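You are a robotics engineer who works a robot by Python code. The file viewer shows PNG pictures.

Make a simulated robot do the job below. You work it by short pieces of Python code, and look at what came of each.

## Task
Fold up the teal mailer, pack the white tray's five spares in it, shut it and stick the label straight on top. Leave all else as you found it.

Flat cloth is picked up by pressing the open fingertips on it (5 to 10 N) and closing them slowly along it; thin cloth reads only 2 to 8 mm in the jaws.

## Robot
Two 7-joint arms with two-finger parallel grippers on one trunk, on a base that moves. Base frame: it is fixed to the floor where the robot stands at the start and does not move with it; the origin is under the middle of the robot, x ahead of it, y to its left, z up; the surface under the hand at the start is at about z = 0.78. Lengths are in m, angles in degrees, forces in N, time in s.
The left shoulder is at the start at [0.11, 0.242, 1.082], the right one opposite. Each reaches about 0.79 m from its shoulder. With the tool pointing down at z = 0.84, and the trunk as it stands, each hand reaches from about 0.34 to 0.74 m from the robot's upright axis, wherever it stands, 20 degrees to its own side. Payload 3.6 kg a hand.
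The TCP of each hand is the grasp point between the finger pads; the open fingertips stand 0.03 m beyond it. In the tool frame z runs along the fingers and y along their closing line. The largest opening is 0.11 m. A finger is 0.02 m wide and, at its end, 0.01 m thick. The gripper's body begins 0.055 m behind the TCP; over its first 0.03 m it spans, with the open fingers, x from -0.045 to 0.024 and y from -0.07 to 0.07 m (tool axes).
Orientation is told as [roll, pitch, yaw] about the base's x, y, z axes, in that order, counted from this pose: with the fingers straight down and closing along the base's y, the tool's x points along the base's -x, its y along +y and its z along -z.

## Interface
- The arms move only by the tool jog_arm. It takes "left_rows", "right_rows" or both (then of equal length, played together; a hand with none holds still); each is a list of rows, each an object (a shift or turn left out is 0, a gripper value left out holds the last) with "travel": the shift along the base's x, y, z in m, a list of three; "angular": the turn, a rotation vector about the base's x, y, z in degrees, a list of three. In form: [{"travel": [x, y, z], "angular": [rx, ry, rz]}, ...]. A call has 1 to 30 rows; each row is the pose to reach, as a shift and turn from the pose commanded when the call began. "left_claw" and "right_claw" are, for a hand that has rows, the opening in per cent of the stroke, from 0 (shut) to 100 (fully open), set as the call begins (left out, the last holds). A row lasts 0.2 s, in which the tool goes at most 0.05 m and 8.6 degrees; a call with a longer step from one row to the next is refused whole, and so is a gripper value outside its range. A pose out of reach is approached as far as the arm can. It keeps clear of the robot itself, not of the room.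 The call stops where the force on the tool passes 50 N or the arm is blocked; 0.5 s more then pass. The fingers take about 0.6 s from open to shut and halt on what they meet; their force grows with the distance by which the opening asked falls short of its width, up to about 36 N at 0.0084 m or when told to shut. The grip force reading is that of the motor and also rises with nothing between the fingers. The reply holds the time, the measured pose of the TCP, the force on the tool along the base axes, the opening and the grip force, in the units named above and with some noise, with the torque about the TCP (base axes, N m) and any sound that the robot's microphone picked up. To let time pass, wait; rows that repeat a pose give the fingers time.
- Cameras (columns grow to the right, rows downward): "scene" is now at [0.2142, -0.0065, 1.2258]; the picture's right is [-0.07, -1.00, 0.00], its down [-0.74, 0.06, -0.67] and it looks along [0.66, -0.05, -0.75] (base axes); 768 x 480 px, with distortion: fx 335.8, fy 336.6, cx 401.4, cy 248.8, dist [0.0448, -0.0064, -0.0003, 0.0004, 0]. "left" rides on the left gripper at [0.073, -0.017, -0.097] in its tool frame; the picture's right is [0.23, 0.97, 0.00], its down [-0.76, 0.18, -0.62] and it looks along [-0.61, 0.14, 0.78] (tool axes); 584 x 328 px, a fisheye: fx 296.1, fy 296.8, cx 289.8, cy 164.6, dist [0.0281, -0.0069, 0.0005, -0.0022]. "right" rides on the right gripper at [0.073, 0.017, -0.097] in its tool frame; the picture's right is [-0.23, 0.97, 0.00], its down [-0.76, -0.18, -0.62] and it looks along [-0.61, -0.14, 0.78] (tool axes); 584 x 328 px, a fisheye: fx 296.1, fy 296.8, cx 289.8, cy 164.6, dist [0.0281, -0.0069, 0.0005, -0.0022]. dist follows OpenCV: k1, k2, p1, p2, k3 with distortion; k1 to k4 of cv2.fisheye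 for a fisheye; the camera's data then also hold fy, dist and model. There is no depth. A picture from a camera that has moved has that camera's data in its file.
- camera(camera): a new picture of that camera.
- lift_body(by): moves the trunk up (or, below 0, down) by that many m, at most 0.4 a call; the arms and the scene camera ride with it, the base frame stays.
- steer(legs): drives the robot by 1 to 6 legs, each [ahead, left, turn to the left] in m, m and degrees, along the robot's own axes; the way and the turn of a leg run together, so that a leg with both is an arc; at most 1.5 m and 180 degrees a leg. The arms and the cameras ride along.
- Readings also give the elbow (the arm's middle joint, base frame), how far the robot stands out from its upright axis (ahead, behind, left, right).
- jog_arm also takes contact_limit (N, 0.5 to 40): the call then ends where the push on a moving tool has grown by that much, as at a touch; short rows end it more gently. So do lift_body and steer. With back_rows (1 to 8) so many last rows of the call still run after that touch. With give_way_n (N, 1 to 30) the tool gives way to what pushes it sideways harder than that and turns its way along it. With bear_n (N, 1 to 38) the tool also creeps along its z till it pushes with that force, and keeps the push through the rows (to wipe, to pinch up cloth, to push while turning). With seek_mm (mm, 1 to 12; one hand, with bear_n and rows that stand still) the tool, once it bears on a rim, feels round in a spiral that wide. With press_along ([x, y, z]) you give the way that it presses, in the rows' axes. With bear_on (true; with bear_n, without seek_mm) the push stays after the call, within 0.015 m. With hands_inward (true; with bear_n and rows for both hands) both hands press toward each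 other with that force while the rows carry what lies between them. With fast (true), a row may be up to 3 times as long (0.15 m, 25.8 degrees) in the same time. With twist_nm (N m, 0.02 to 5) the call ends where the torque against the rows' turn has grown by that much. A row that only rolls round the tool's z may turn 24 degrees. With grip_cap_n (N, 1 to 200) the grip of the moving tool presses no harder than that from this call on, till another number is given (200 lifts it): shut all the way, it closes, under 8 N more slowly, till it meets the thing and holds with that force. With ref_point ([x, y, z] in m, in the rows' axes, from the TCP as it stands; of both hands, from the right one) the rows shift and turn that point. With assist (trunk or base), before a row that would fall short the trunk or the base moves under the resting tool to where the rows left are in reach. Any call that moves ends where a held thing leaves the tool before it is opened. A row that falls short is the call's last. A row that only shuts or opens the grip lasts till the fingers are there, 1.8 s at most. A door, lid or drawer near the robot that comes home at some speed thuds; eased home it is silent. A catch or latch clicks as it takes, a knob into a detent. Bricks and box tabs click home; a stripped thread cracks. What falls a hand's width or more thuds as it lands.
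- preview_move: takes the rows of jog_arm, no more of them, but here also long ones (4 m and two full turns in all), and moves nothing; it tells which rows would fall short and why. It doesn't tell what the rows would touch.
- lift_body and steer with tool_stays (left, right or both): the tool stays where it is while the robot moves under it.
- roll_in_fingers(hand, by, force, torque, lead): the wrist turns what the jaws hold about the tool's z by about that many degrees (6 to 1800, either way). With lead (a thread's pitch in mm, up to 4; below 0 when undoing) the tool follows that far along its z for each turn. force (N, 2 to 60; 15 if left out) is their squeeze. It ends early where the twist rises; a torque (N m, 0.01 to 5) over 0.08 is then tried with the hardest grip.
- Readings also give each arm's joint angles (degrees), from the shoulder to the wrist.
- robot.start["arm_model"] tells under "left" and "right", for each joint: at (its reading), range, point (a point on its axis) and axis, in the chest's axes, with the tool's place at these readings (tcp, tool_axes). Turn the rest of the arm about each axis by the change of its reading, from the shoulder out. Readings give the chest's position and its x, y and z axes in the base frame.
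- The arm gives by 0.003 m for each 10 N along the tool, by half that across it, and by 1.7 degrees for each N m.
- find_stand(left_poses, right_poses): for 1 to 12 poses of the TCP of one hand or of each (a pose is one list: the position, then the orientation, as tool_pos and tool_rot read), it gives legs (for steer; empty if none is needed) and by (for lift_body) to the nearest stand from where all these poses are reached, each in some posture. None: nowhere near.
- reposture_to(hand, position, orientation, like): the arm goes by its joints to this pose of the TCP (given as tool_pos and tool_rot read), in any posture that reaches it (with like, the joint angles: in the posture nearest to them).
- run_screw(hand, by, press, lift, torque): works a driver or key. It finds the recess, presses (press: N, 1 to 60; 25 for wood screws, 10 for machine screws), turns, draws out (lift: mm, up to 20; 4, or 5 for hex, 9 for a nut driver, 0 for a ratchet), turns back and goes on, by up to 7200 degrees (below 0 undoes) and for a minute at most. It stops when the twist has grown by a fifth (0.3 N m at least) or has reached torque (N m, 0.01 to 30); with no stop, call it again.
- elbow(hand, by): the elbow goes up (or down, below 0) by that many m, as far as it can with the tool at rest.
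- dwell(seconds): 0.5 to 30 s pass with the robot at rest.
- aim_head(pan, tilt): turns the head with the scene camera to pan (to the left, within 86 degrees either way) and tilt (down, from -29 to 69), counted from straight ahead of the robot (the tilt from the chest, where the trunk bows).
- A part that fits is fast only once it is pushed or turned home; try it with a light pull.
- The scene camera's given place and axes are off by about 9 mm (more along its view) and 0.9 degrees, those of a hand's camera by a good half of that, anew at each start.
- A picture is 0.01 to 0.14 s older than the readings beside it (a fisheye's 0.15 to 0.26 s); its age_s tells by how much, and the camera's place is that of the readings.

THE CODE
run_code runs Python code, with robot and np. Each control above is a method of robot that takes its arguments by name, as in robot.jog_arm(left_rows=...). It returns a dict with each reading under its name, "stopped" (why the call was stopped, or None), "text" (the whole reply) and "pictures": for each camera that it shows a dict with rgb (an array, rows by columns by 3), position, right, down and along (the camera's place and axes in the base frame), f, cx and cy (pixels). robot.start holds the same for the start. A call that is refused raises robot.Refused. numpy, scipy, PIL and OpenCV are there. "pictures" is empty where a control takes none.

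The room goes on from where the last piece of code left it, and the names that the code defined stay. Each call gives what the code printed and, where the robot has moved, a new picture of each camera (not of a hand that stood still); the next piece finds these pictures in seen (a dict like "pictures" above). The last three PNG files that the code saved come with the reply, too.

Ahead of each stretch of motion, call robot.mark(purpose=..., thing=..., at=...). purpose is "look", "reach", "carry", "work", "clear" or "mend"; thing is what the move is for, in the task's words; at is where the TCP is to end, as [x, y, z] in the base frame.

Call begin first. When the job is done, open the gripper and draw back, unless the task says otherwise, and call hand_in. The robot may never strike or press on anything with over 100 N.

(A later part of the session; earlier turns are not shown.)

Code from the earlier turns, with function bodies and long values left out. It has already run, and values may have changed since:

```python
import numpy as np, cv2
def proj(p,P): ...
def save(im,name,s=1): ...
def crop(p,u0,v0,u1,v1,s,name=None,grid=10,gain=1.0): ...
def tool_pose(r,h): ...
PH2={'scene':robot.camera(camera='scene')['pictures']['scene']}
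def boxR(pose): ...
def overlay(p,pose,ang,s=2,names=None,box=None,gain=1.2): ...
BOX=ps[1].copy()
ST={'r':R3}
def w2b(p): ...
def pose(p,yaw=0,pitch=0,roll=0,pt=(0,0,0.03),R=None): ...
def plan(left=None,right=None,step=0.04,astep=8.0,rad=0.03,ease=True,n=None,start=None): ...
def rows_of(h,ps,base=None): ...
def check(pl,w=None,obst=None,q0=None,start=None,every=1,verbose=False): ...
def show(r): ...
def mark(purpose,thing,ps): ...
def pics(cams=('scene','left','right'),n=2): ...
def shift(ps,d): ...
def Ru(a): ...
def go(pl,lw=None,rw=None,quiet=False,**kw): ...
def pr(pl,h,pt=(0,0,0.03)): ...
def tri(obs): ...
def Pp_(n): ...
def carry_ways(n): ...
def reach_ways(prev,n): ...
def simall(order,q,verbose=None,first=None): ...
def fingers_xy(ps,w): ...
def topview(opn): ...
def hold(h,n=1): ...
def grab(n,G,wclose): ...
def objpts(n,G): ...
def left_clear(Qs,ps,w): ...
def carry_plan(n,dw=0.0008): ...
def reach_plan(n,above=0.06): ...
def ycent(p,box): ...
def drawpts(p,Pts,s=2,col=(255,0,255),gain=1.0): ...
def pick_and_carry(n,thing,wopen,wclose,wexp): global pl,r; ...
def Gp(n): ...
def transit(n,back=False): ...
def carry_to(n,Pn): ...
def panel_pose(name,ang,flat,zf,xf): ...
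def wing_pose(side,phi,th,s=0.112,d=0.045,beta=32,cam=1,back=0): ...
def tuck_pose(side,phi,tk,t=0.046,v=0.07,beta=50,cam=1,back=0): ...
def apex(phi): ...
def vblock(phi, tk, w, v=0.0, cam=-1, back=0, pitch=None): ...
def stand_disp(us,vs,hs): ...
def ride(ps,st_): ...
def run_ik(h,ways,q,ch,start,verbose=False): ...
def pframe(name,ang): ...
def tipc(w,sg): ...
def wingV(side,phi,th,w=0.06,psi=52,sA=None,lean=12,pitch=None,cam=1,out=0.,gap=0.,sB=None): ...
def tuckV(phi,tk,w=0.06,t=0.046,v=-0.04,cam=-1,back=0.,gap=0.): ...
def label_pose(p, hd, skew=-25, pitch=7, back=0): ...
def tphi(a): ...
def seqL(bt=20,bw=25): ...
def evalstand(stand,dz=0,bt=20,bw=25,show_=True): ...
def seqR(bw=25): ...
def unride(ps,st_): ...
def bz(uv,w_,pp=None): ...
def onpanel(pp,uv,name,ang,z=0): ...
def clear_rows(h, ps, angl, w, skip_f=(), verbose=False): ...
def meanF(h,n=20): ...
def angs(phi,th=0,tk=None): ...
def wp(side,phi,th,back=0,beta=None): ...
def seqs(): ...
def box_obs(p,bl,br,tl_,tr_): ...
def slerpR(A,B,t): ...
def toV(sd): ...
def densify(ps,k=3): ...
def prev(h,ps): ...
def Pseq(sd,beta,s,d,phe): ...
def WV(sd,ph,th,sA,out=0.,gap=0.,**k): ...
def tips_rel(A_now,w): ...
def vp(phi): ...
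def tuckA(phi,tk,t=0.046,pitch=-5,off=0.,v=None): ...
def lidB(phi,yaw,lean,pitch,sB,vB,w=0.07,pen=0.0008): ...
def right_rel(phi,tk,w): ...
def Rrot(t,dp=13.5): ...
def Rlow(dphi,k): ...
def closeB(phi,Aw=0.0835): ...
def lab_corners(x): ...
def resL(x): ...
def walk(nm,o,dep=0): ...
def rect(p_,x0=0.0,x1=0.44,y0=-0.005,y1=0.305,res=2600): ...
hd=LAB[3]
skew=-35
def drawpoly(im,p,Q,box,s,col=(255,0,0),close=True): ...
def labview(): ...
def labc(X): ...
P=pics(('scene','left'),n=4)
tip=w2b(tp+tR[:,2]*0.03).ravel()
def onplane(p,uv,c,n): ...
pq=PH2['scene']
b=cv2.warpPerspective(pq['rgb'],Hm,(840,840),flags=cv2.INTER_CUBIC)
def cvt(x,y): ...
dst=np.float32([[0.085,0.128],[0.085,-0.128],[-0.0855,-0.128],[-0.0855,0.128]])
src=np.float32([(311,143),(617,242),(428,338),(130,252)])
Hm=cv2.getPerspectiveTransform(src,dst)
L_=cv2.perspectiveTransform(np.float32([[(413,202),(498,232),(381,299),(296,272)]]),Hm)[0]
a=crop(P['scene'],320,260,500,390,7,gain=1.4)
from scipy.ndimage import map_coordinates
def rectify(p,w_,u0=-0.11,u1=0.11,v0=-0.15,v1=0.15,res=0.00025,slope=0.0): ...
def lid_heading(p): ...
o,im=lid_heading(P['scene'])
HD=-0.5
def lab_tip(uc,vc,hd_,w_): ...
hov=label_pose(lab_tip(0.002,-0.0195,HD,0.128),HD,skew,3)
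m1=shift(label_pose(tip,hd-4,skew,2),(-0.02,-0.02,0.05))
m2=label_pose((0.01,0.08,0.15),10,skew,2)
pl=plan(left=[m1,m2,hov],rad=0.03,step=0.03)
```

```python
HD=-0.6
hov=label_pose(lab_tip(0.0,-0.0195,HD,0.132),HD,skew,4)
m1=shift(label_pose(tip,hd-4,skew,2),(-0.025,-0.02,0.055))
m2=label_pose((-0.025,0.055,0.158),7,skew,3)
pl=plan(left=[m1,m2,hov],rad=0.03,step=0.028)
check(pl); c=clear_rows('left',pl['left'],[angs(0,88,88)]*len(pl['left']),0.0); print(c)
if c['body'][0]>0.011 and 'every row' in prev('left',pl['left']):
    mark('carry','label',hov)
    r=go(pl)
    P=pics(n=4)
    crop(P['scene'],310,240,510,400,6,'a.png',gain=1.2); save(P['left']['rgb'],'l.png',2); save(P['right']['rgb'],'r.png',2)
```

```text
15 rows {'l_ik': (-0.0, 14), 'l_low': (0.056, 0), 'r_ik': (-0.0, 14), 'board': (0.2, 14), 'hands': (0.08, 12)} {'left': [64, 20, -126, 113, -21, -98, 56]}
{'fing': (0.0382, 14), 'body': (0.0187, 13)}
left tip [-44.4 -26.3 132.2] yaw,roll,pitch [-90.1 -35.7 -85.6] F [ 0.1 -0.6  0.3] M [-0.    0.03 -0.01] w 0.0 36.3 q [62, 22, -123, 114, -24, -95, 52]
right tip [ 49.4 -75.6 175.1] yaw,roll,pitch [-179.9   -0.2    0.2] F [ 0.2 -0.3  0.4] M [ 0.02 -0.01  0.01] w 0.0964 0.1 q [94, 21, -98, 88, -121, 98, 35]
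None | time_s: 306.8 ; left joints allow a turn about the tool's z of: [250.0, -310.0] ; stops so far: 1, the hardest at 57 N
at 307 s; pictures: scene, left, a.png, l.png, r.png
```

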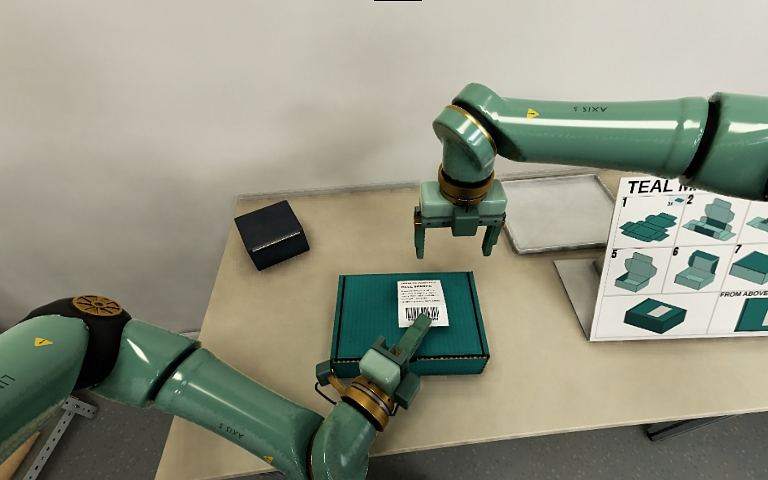

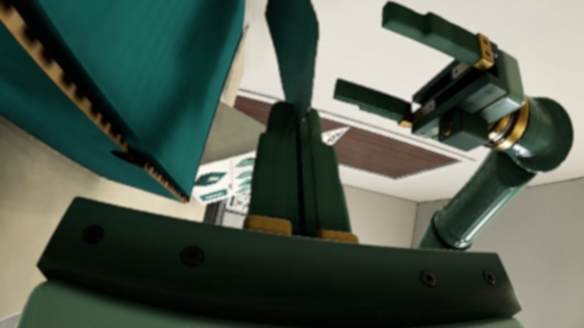

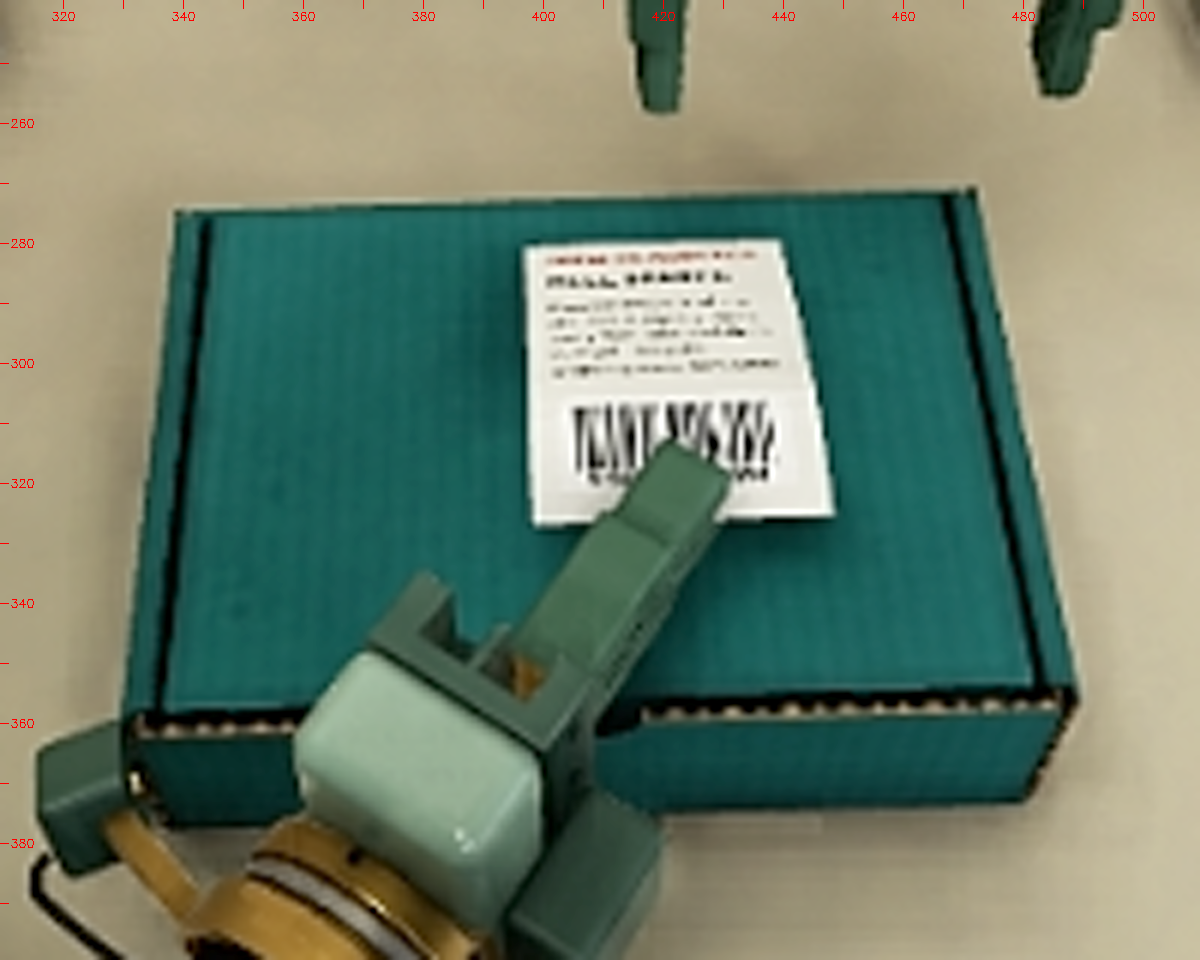

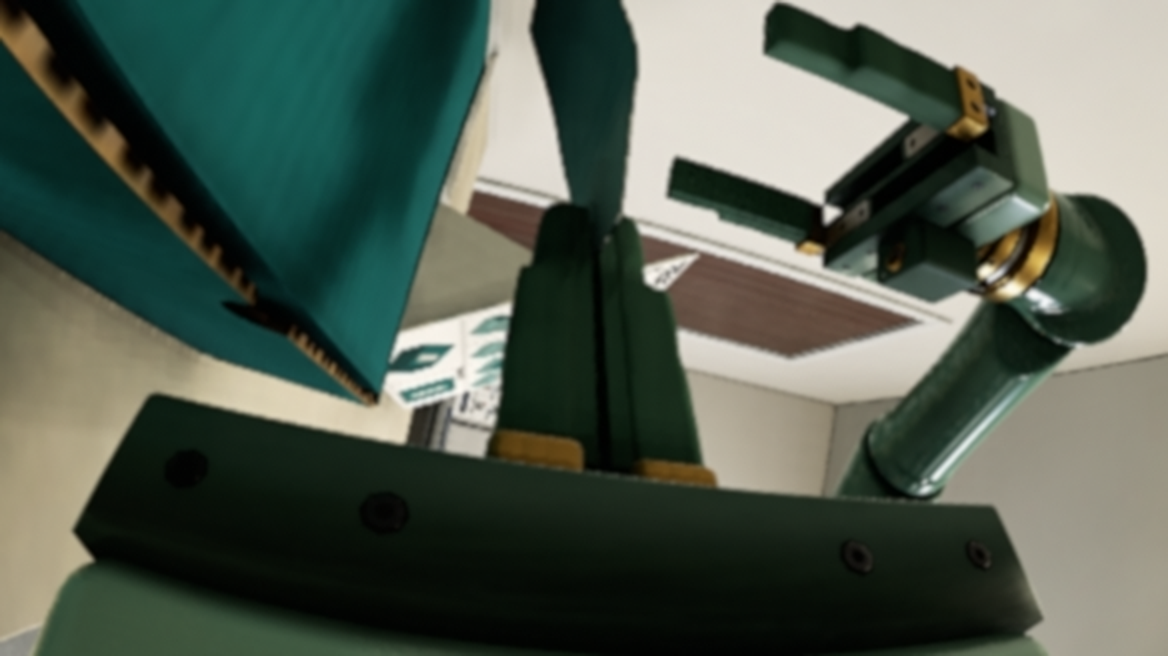

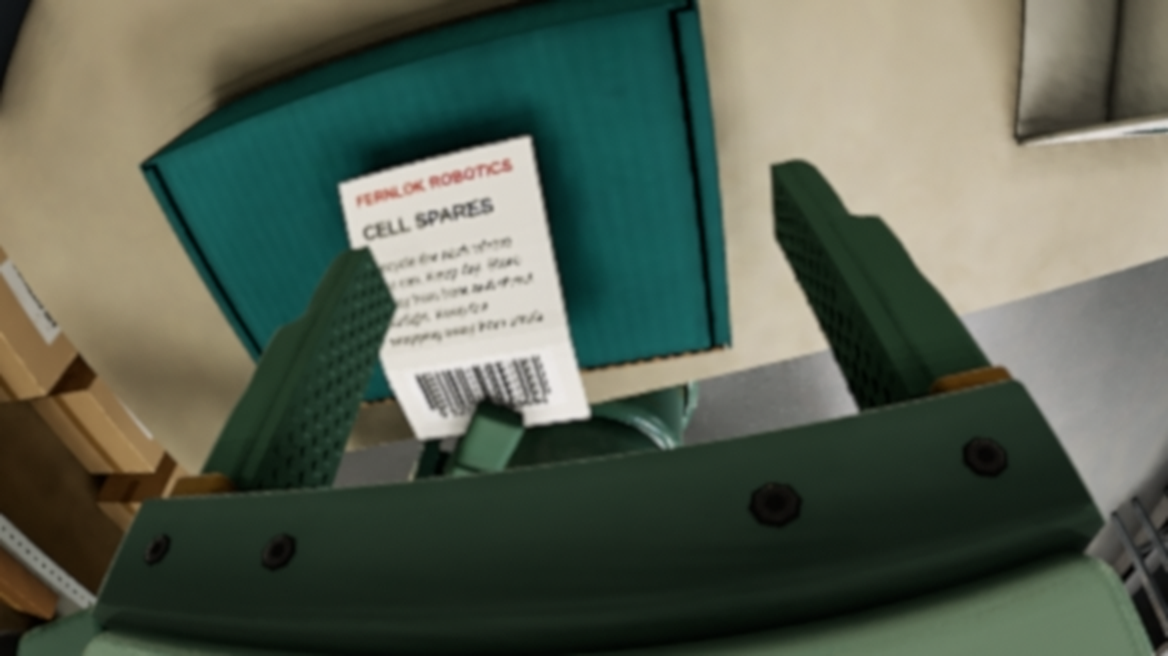

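```python
def edge_fit(p,a,b,half=2.5,t0=0.08,t1=0.92,ch=0):
    # sub-pixel line through the strongest red-channel step between pixels a and b
    im=p['rgb'][...,ch].astype(float); a=np.array(a,float); b=np.array(b,float); d=(b-a)/np.linalg.norm(b-a); n=np.array([-d[1],d[0]]); ss=np.linspace(-half,half,41); pts=[]
    for t in np.linspace(t0,t1,40):
        c=a+(b-a)*t; q=c+ss[:,None]*n; s=map_coordinates(im,[q[:,1],q[:,0]],order=3); gr=np.abs(np.gradient(s)); w_=np.clip(gr-0.5*gr.max(),0,None); pts.append(c+n*(ss*w_).sum()/w_.sum())
    return np.array(pts)
def corner(p,c,a,b,L=12):
    ls=[]
    for o in(a,b):
        c_=np.array(c,float); d=np.array(o,float)-c_; d/=np.linalg.norm(d); q=edge_fit(p,c_+d*2,c_+d*L,t0=0,t1=1,half=2); m=q.mean(0); v=np.linalg.svd(q-m)[2][0]; ls.append((m,v))
    t=np.linalg.solve(np.c_[ls[0][1],-ls[1][1]],ls[1][0]-ls[0][0]); return ls[0][0]+ls[0][1]*t[0]
def refine4(p,c,L=12):
    o=['nl','nr','fr','fl']; return {k:corner(p,c[k],c[o[i-1]],c[o[(i+1)%4]],L) for i,k in enumerate(o)}
cs=refine4(P['scene'],{'nl':(398.5,327),'nr':(448.3,325.3),'fr':(439.3,279.3),'fl':(396.7,280.3)})
cr=refine4(P['right'],{'nl':(209,219.5),'nr':(295,208),'fr':(264.5,67.5),'fl':(169,92)},L=16)
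X={}
for k in cs:
    x_,e=tri([(P['scene'],cs[k]),(P['right'],cr[k])]); X[k]=w2b(x_).ravel(); print(k,cs[k].round(1),cr[k].round(1),X[k].round(4),e)
def hdg(X):
    f=lambda a,b:np.degrees(np.arctan2((X[b]-X[a])[1],(X[b]-X[a])[0]))
    print('left',round(f('nl','fl'),2),'right',round(f('nr','fr'),2),'near',round(f('nr','nl')-90,2),'far',round(f('fr','fl')-90,2),'centre',np.mean(list(X.values()),0).round(4))
hdg(X)
for k,a,b in(('bl',(339,275),(70.5,83)),('br',(471.8,271.3),(347,2)),('fr',(488.5,355.5),(365,173))):
    x_,e=tri([(P['scene'],a),(P['right'],b)]); print(k,w2b(x_).round(4),e)
tp,tR=tool_pose(ST['r'],'left'); print(w2b(tp+tR[:,2]*.03))
```

```text
nl [398.7 327.5] [208.6 219.9] [-0.0575  0.0168  0.1315] [array([-0.3, -0.1]), array([0.6, 0. ])]
nr [448.5 325.5] [295.6 208.4] [-0.0579 -0.0605  0.1318] [array([0.6, 0.1]), array([-1.1, -0. ])]
fr [439.1 279.4] [264.6  67.1] [ 0.0514 -0.0615  0.0954] [array([0.6, 0.1]), array([-1.4, -0.1])]
fl [396.9 280.7] [168.3  91.6] [0.0521 0.0161 0.0955] [array([0.1, 0. ]), array([-0.2, -0. ])]
left -0.41 right -0.56 near -0.3 far -0.51 centre [-0.003  -0.0223  0.1136]
bl [0.0859 0.1267 0.0723] [array([0.1, 0.1]), array([-0.3, -0. ])]
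br [ 0.0822 -0.1298  0.0741] [array([ 0.6, -0. ]), array([-1.5, -0. ])]
fr [-0.0837 -0.1275  0.0749] [array([ 1., -0.]), array([-1.6, -0.1])]
[-0.04444474 -0.02631261  0.13215797]
at 307 s; pictures: none, as the robot has not moved
```

```python
VT=-0.0263+0.0022
w1=label_pose((-0.0392,VT,0.1185),HD,skew,4.5)
w2=label_pose((-0.0422,VT,0.105),HD,skew,9)
put=label_pose((-0.0442,VT,0.0935),HD,skew,15)
hovR=pose((0.039,-0.0203,0.112),180+HD)
pl=plan(left=[w1,w2,put],right=[pose((0.042,-0.028,0.16),180+HD),hovR],step=0.012,astep=2.5,rad=0.003)
pr(pl,'left'); check(pl,w={'right':0.04}); c=clear_rows('left',pl['left'],[angs(0,88,88)]*len(pl['left']),0.0); print(c)
print(robot.preview_move(left_rows=rows_of('left',pl['left']),right_rows=rows_of('right',pl['right']))['text'])
pr(pl,'right')
```

```text
[-42.  -24.4 128.5] [-90.1 -35.6 -85.8]
[-40.  -24.2 121.4] [-90.1 -35.6 -85.6]
[-40.  -24.1 115. ] [-90.1 -35.6 -84.3]
[-41.  -24.1 110.5] [-90.1 -35.6 -82.8]
[-41.9 -24.1 106.2] [-90.1 -35.6 -81.3]
[-42.6 -24.1 102.8] [-90.1 -35.6 -79.7]
[-43.1 -24.1  99.8] [-90.1 -35.6 -78.2]
[-43.6 -24.1  97. ] [-90.2 -35.6 -76.7]
[-44.  -24.1  94.7] [-90.2 -35.6 -75.5]
[-44.2 -24.1  93.5] [-90.2 -35.6 -74.9]
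10 rows {'l_ik': (-0.0, 9), 'l_low': (0.053, 9), 'r_ik': (-0.0, 9), 'board': (0.194, 9), 'r_low': (0.2, 9), 'hands': (0.068, 9)} {'left': [62, 22, -123, 112, -19, -88, 55], 'right': [86, 12, -99, 81, -125, 93, 41]}
{'fing': (0.0031, 9), 'body': (0.0117, 3)}
every row is in reach
[ 49.1 -69.7 173.3] [179.9   0.    0. ]
[ 47.3 -59.1 169.9] [179.8   0.    0. ]
[ 45.5 -48.5 166.5] [179.7   0.    0. ]
[ 43.7 -37.9 163.2] [179.5   0.    0. ]
[ 42.  -28.  158.6] [179.4   0.    0. ]
[ 41.2 -26.  147.6] [179.4   0.    0. ]
[ 40.5 -24.2 136.4] [179.4   0.    0. ]
[ 39.8 -22.4 125.3] [179.4   0.    0. ]
[ 39.3 -21.  116.4] [179.4   0.    0. ]
[ 39.  -20.3 112. ] [179.4   0.    0. ]
at 307 s; pictures: scene
```

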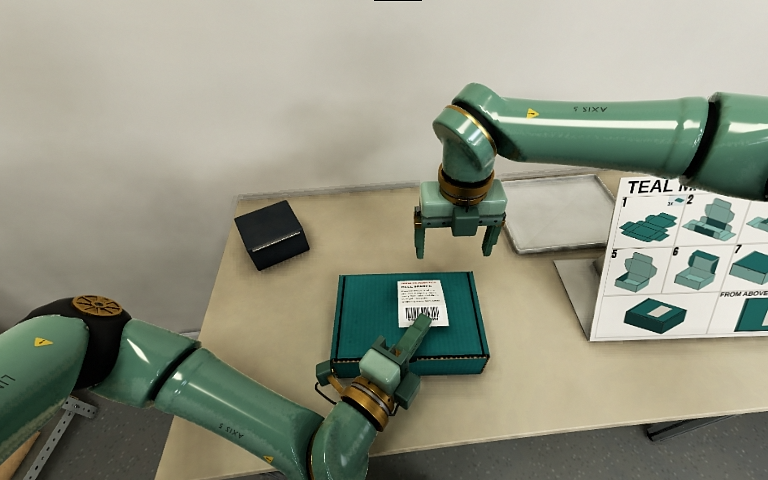

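```python
put=label_pose((-0.0442,VT,0.094),HD,skew,15)
pl=plan(left=[w1,w2,put],right=[pose((0.042,-0.028,0.16),180+HD),hovR],step=0.012,astep=2.5,rad=0.003)
mark('carry','label',put)
r=go(pl,rw=0.04)
P=pics(n=4)
crop(P['scene'],310,240,510,400,6,'a.png',gain=1.2); save(P['left']['rgb'],'l.png',2); save(P['right']['rgb'],'r.png',2)
```

```text
left tip [-43.5 -24.7  94.5] yaw,roll,pitch [-90.3 -35.5 -74.5] F [ 0.4 -0.3 -0.3] M [ 0.01 -0.   -0.01] w 0.0 36.6 q [62, 21, -124, 112, -18, -89, 56]
right tip [ 39.  -20.8 113.5] yaw,roll,pitch [ 1.795e+02 -2.000e-01 -1.000e-01] F [-0.7 -0.7 -0.1] M [0.01 0.03 0.02] w 0.0401 0.1 q [87, 12, -100, 82, -125, 93, 42]
None | time_s: 309.9 ; left joints allow a turn about the tool's z of: [260.0, -280.0] ; right joints allow a turn about the tool's z of: [150.0, -220.0] ; stops so far: 1, the hardest at 57 N
at 310 s; pictures: scene, right, left, a.png, l.png, r.png
```

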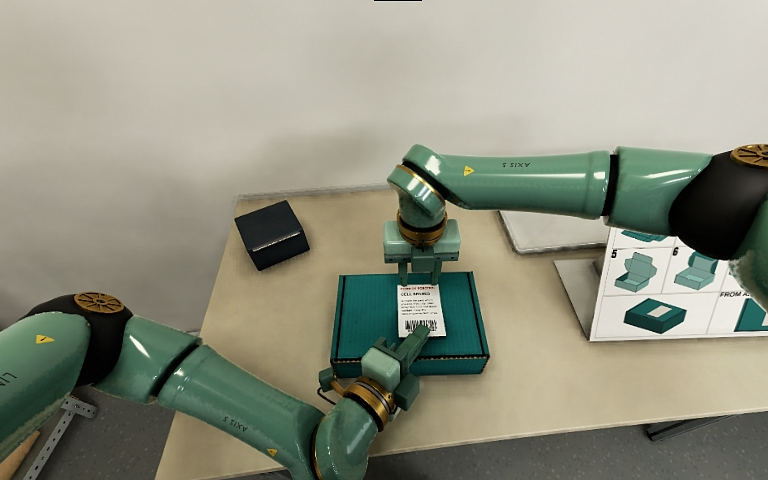

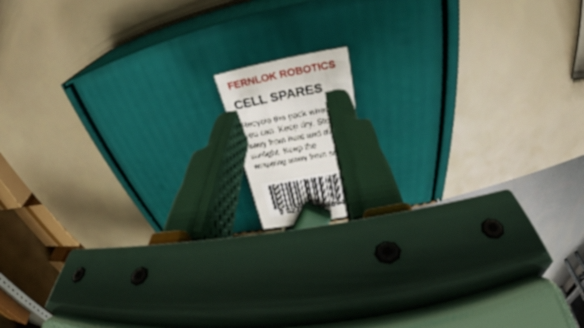

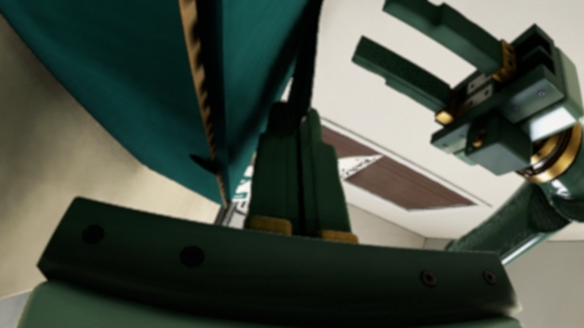

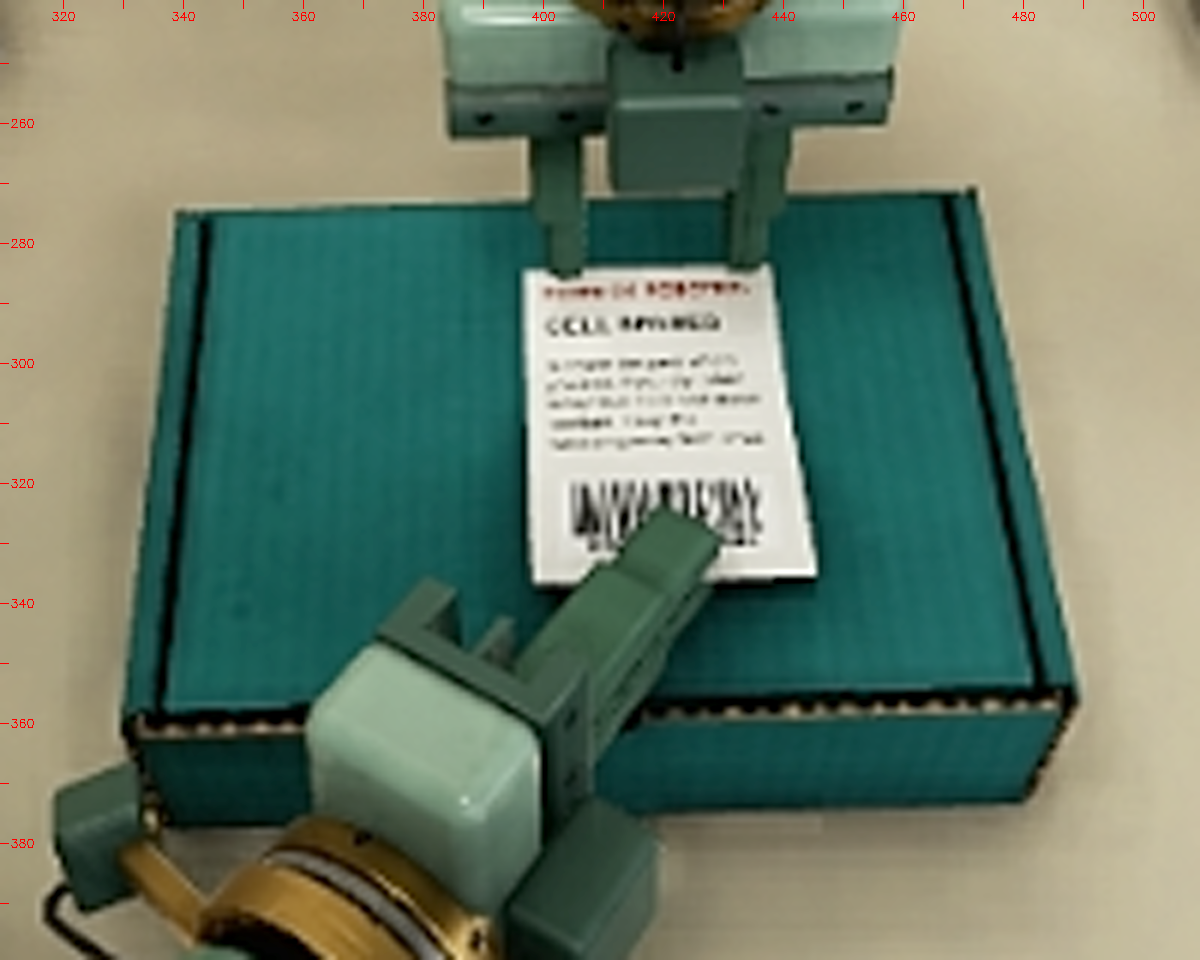

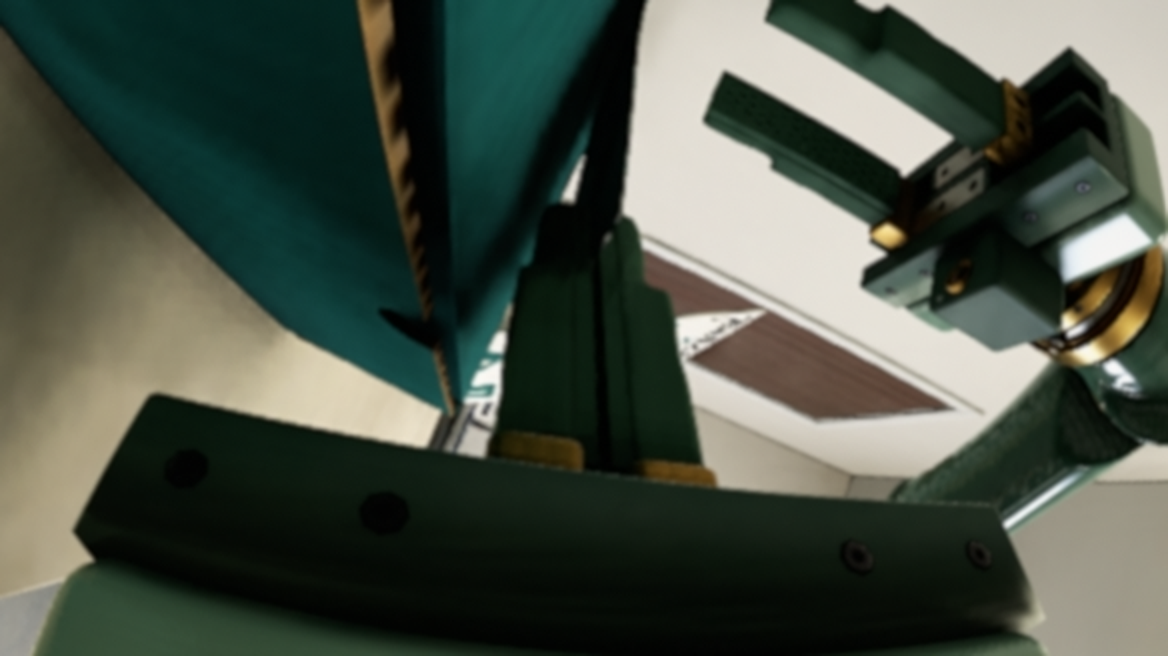

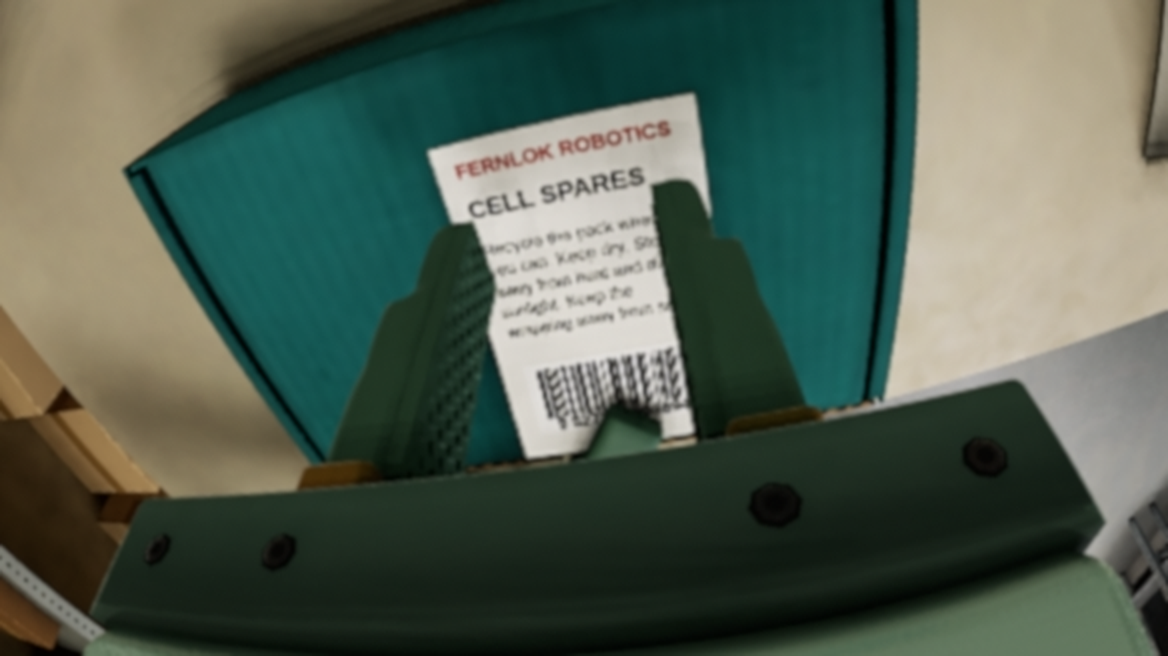

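```python
cs=refine4(P['scene'],{'nl':(398.3,337),'nr':(445.5,335.5),'fr':(437.8,283.3),'fl':(396.5,284.5)},L=5)
X={}
for k,b in(('fl',(213.5,74.5)),('fr',(347.3,45.8)),('nl',(263,229))):
    x_,e=tri([(P['scene'],cs[k]),(P['right'],b)]); X[k]=w2b(x_).ravel(); print(k,cs[k].round(1),X[k].round(4),e)
X['nr']=bz(cs['nr'],X['nl'][2],P['scene']); print(X['nr']); hdg(X)
print(lid_heading(P['scene'])[0])
```

```text
fl [396.7 283.5] [0.0597 0.017  0.0754] [array([-0.1, -0. ]), array([ 0.4, -0. ])]
fr [438.2 284.4] [ 0.0574 -0.0615  0.0709] [array([ 0.1, -0. ]), array([-0.2,  0. ])]
nl [398.8 336.5] [-0.0553  0.0178  0.096 ] [array([-0.7, -0.2]), array([ 1.5, -0.1])]
[-0.057  -0.0593  0.096 ]
left -0.4 right -1.11 near -1.28 far -1.71 centre [ 0.0012 -0.0215  0.0846]
{'L': (np.float64(-0.75), np.float64(0.1169)), 'R': (np.float64(-0.49), np.float64(-0.1177)), 'back': (np.float64(0.02), np.float64(0.0832))}
at 310 s; pictures: none, as the robot has not moved
```

```python
for k,a,b in(('fl',(396.5,284.4),(213.5,74.5)),('fr',(437.8,283.2),(347.3,45.8))):
    x_,e=tri([(P['scene'],a),(P['right'],b)]); X[k]=w2b(x_).ravel(); print(k,X[k].round(4),e)
hdg(X)
q=edge_fit(P['right'],(213.5,74.5),(347.3,45.8),half=4); W_=np.array([bz(u,0.078,P['right']) for u in q]); print('far edge',-np.degrees(np.polyfit(W_[:,1],W_[:,0],1)[0]))
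q=edge_fit(P['right'],(441,2),(440,150),half=5,ch=1); 
im,us,vs=rectify(P['right'],0.078); 
for v_ in(0.1169,0.0175,-0.0595,-0.1177):
    cv2.line(im,(int((0.15-(v_+0.11*np.radians(HD)))/0.00025),0),(int((0.15-(v_-0.11*np.radians(HD)))/0.00025),880),(255,0,0),1)
save(im,'a.png')
```

```text
fl [0.0591 0.0175 0.0735] [array([-0.2, -0.1]), array([ 0.6, -0. ])]
fr [ 0.0582 -0.0609  0.0736] [array([ 0.2, -0. ]), array([-0.7,  0.1])]
left -0.13 right -0.78 near -1.28 far -0.64 centre [ 0.0013 -0.0212  0.0848]
far edge -0.6688446664464099
at 310 s; pictures: a.png
```

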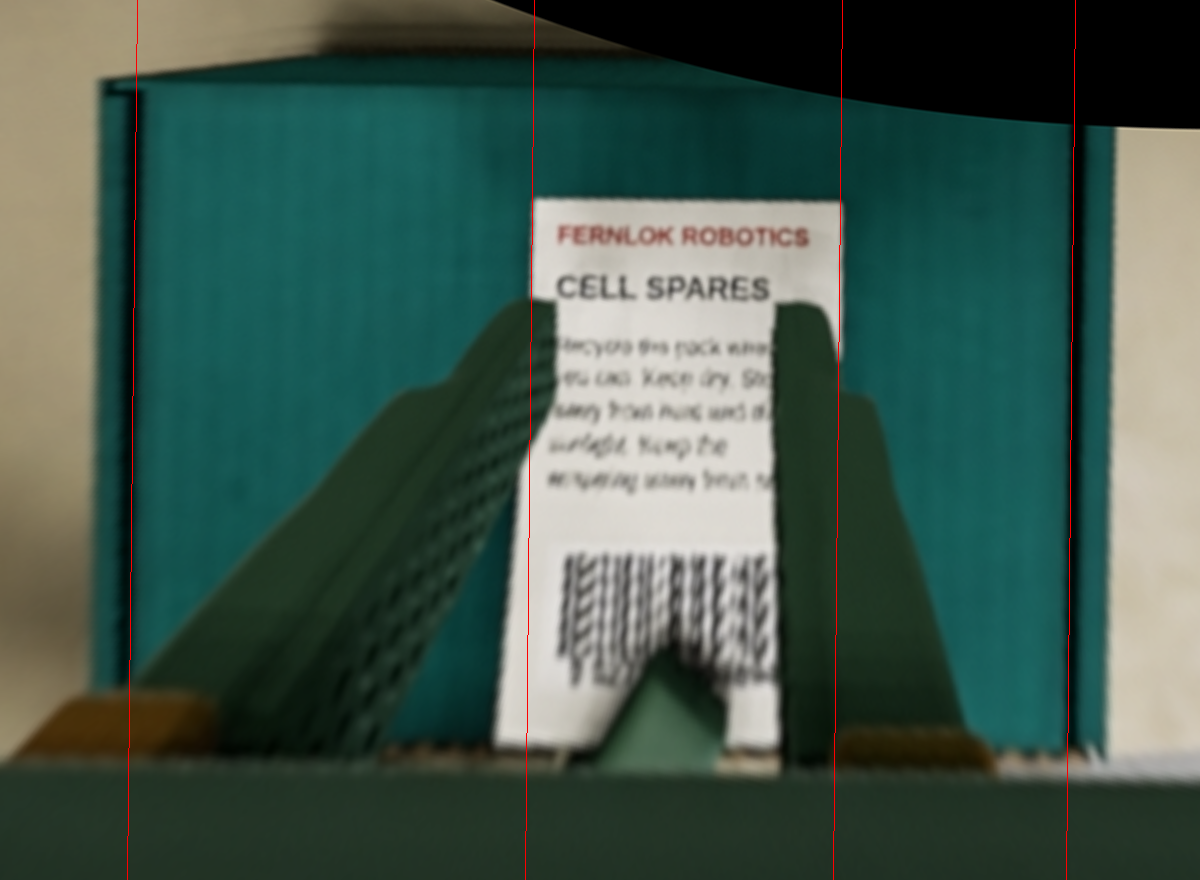

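```python
pA=pose((0.039,-0.0212,0.079),180+HD)
mark('work','label',pA)
r=go(plan(right=[pose((0.039,-0.0212,0.085),180+HD)],step=0.02),quiet=True); show(r)
r=go(hold('right',5),bear_n=6,bear_on=True)
P=pics(n=2)
crop(P['scene'],310,240,510,400,6,'a.png',gain=1.2); save(P['left']['rgb'],'l.png',2); save(P['right']['rgb'],'r.png',2)
```

```text
left tip [-43.5 -24.7  94.5] yaw,roll,pitch [-90.4 -35.6 -74.5] F [-0.9  0.5  0.4] M [ 0.03  0.   -0.02] w 0.0 36.1 q [62, 21, -124, 112, -18, -89, 56]
right tip [ 38.9 -22.2  84.8] yaw,roll,pitch [179.5  -0.2   0. ] F [-0.   0.5 -1.1] M [ 0.   -0.03  0.  ] w 0.0401 0.1 q [84, 11, -101, 80, -127, 90, 42]
None | time_s: 310.7 ; right joints allow a turn about the tool's z of: [150.0, -220.0] ; stops so far: 1, the hardest at 57 N
left tip [-43.4 -24.7  94.7] yaw,roll,pitch [-90.2 -35.6 -74.6] F [0.3 0.9 0.4] M [-0.07  0.02 -0.04] w 0.0 35.5 q [62, 21, -124, 112, -18, -89, 56]
right tip [ 38.7 -22.6  77.7] yaw,roll,pitch [ 1.795e+02 -1.000e-01 -1.000e-01] F [ 0.1 -0.6  5.1] M [0.08 0.07 0.05] w 0.0401 0.0 q [83, 11, -101, 79, -127, 89, 42]
None | time_s: 311.9 ; right joints allow a turn about the tool's z of: [150.0, -220.0] ; stops so far: 1, the hardest at 57 N
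at 312 s; pictures: scene, right, a.png, l.png, r.png
```

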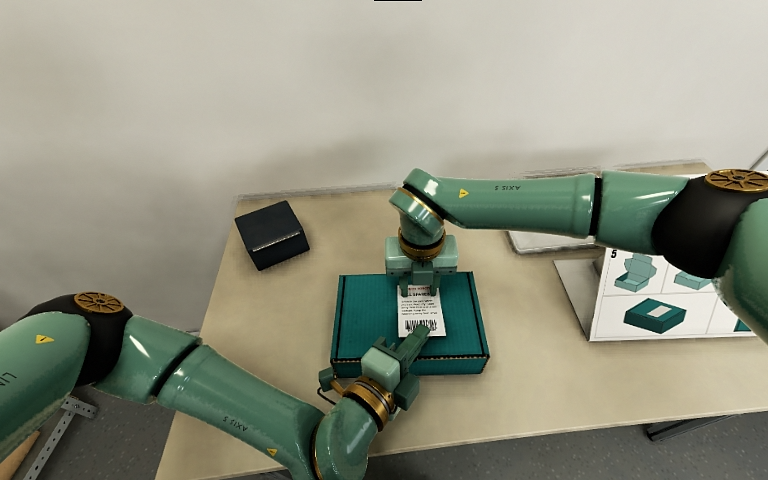

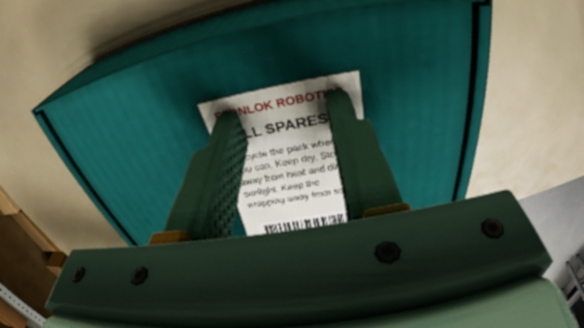

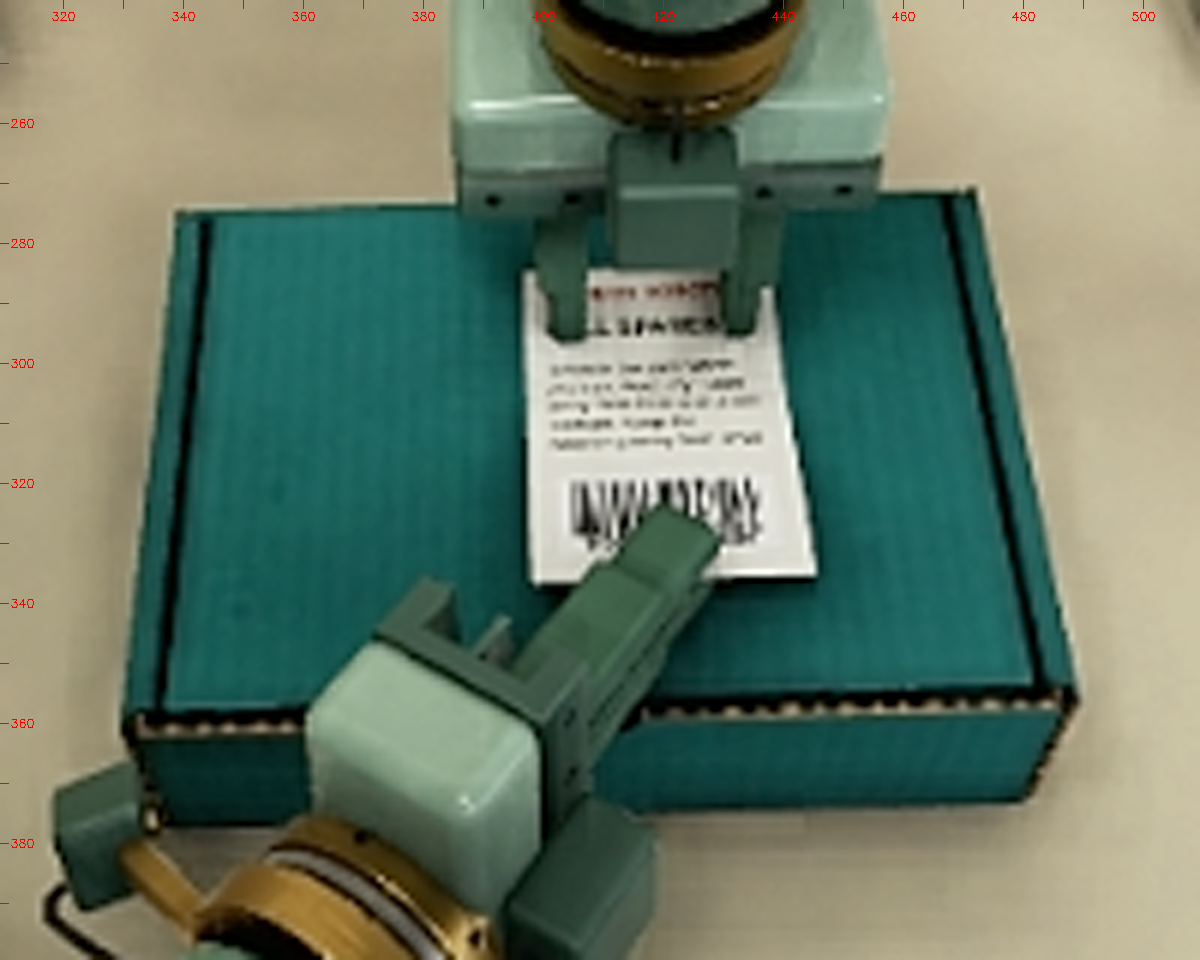

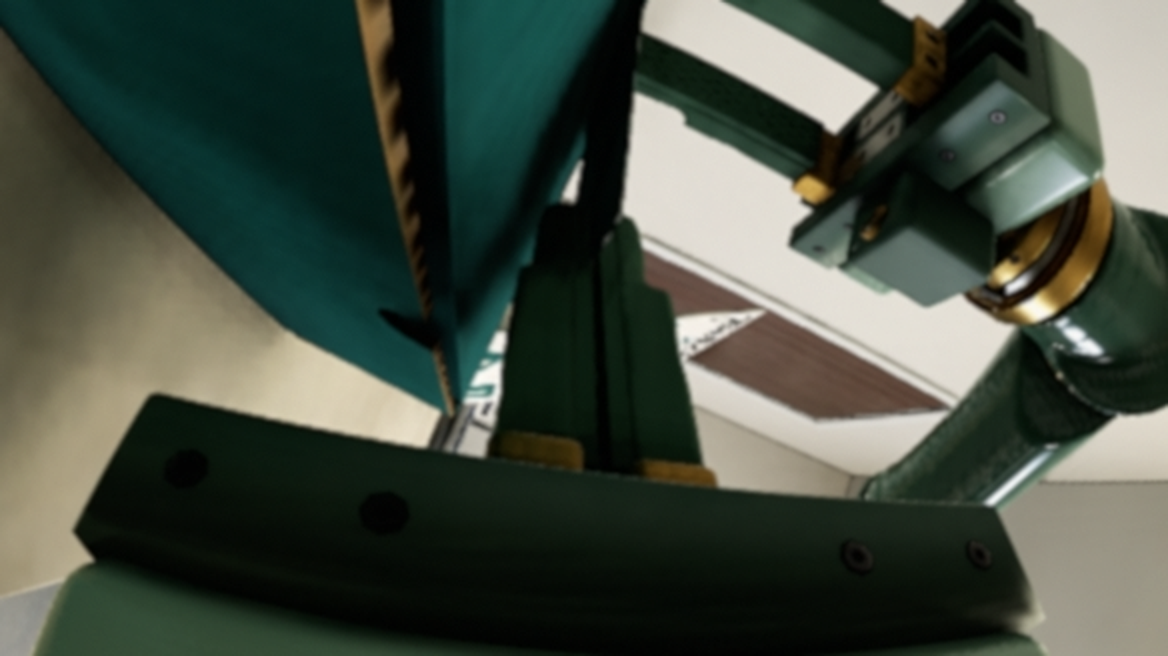

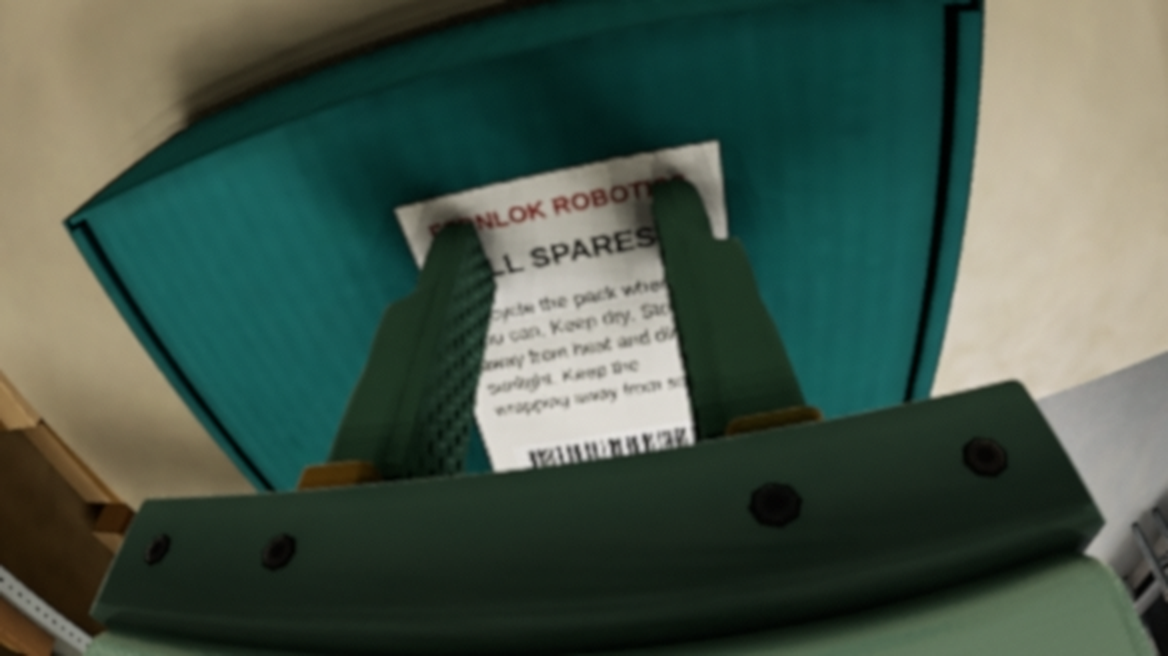

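```python
out1=label_pose((-0.0442,VT,0.0955),HD,skew,15,back=0.034)
mark('clear','label',out1)
r=go(hold('left',1),lw=0.008,quiet=True)
r=go(plan(left=[out1],step=0.005,ease=False),contact_limit=3.5)
P=pics(n=2)
crop(P['scene'],310,240,510,400,6,'a.png',gain=1.2); save(P['left']['rgb'],'l.png',2); save(P['right']['rgb'],'r.png',2)
```

```text
left tip [-69.4  -5.7 103.8] yaw,roll,pitch [-90.2 -35.6 -74.6] F [-0.   0.2 -1.1] M [0.   0.   0.02] w 0.0087 0.0 q [60, 25, -125, 118, -20, -92, 54]
right tip [ 37.6 -22.5  77. ] yaw,roll,pitch [179.6  -0.   -0.2] F [-2.1 -1.9  5.9] M [0.04 0.01 0.01] w 0.0401 0.0 q [83, 11, -101, 79, -127, 89, 42]
None | time_s: 314.3 ; left joints allow a turn about the tool's z of: [250.0, -290.0] ; stops so far: 1, the hardest at 57 N
at 314 s; pictures: scene, left, a.png, l.png, r.png
```

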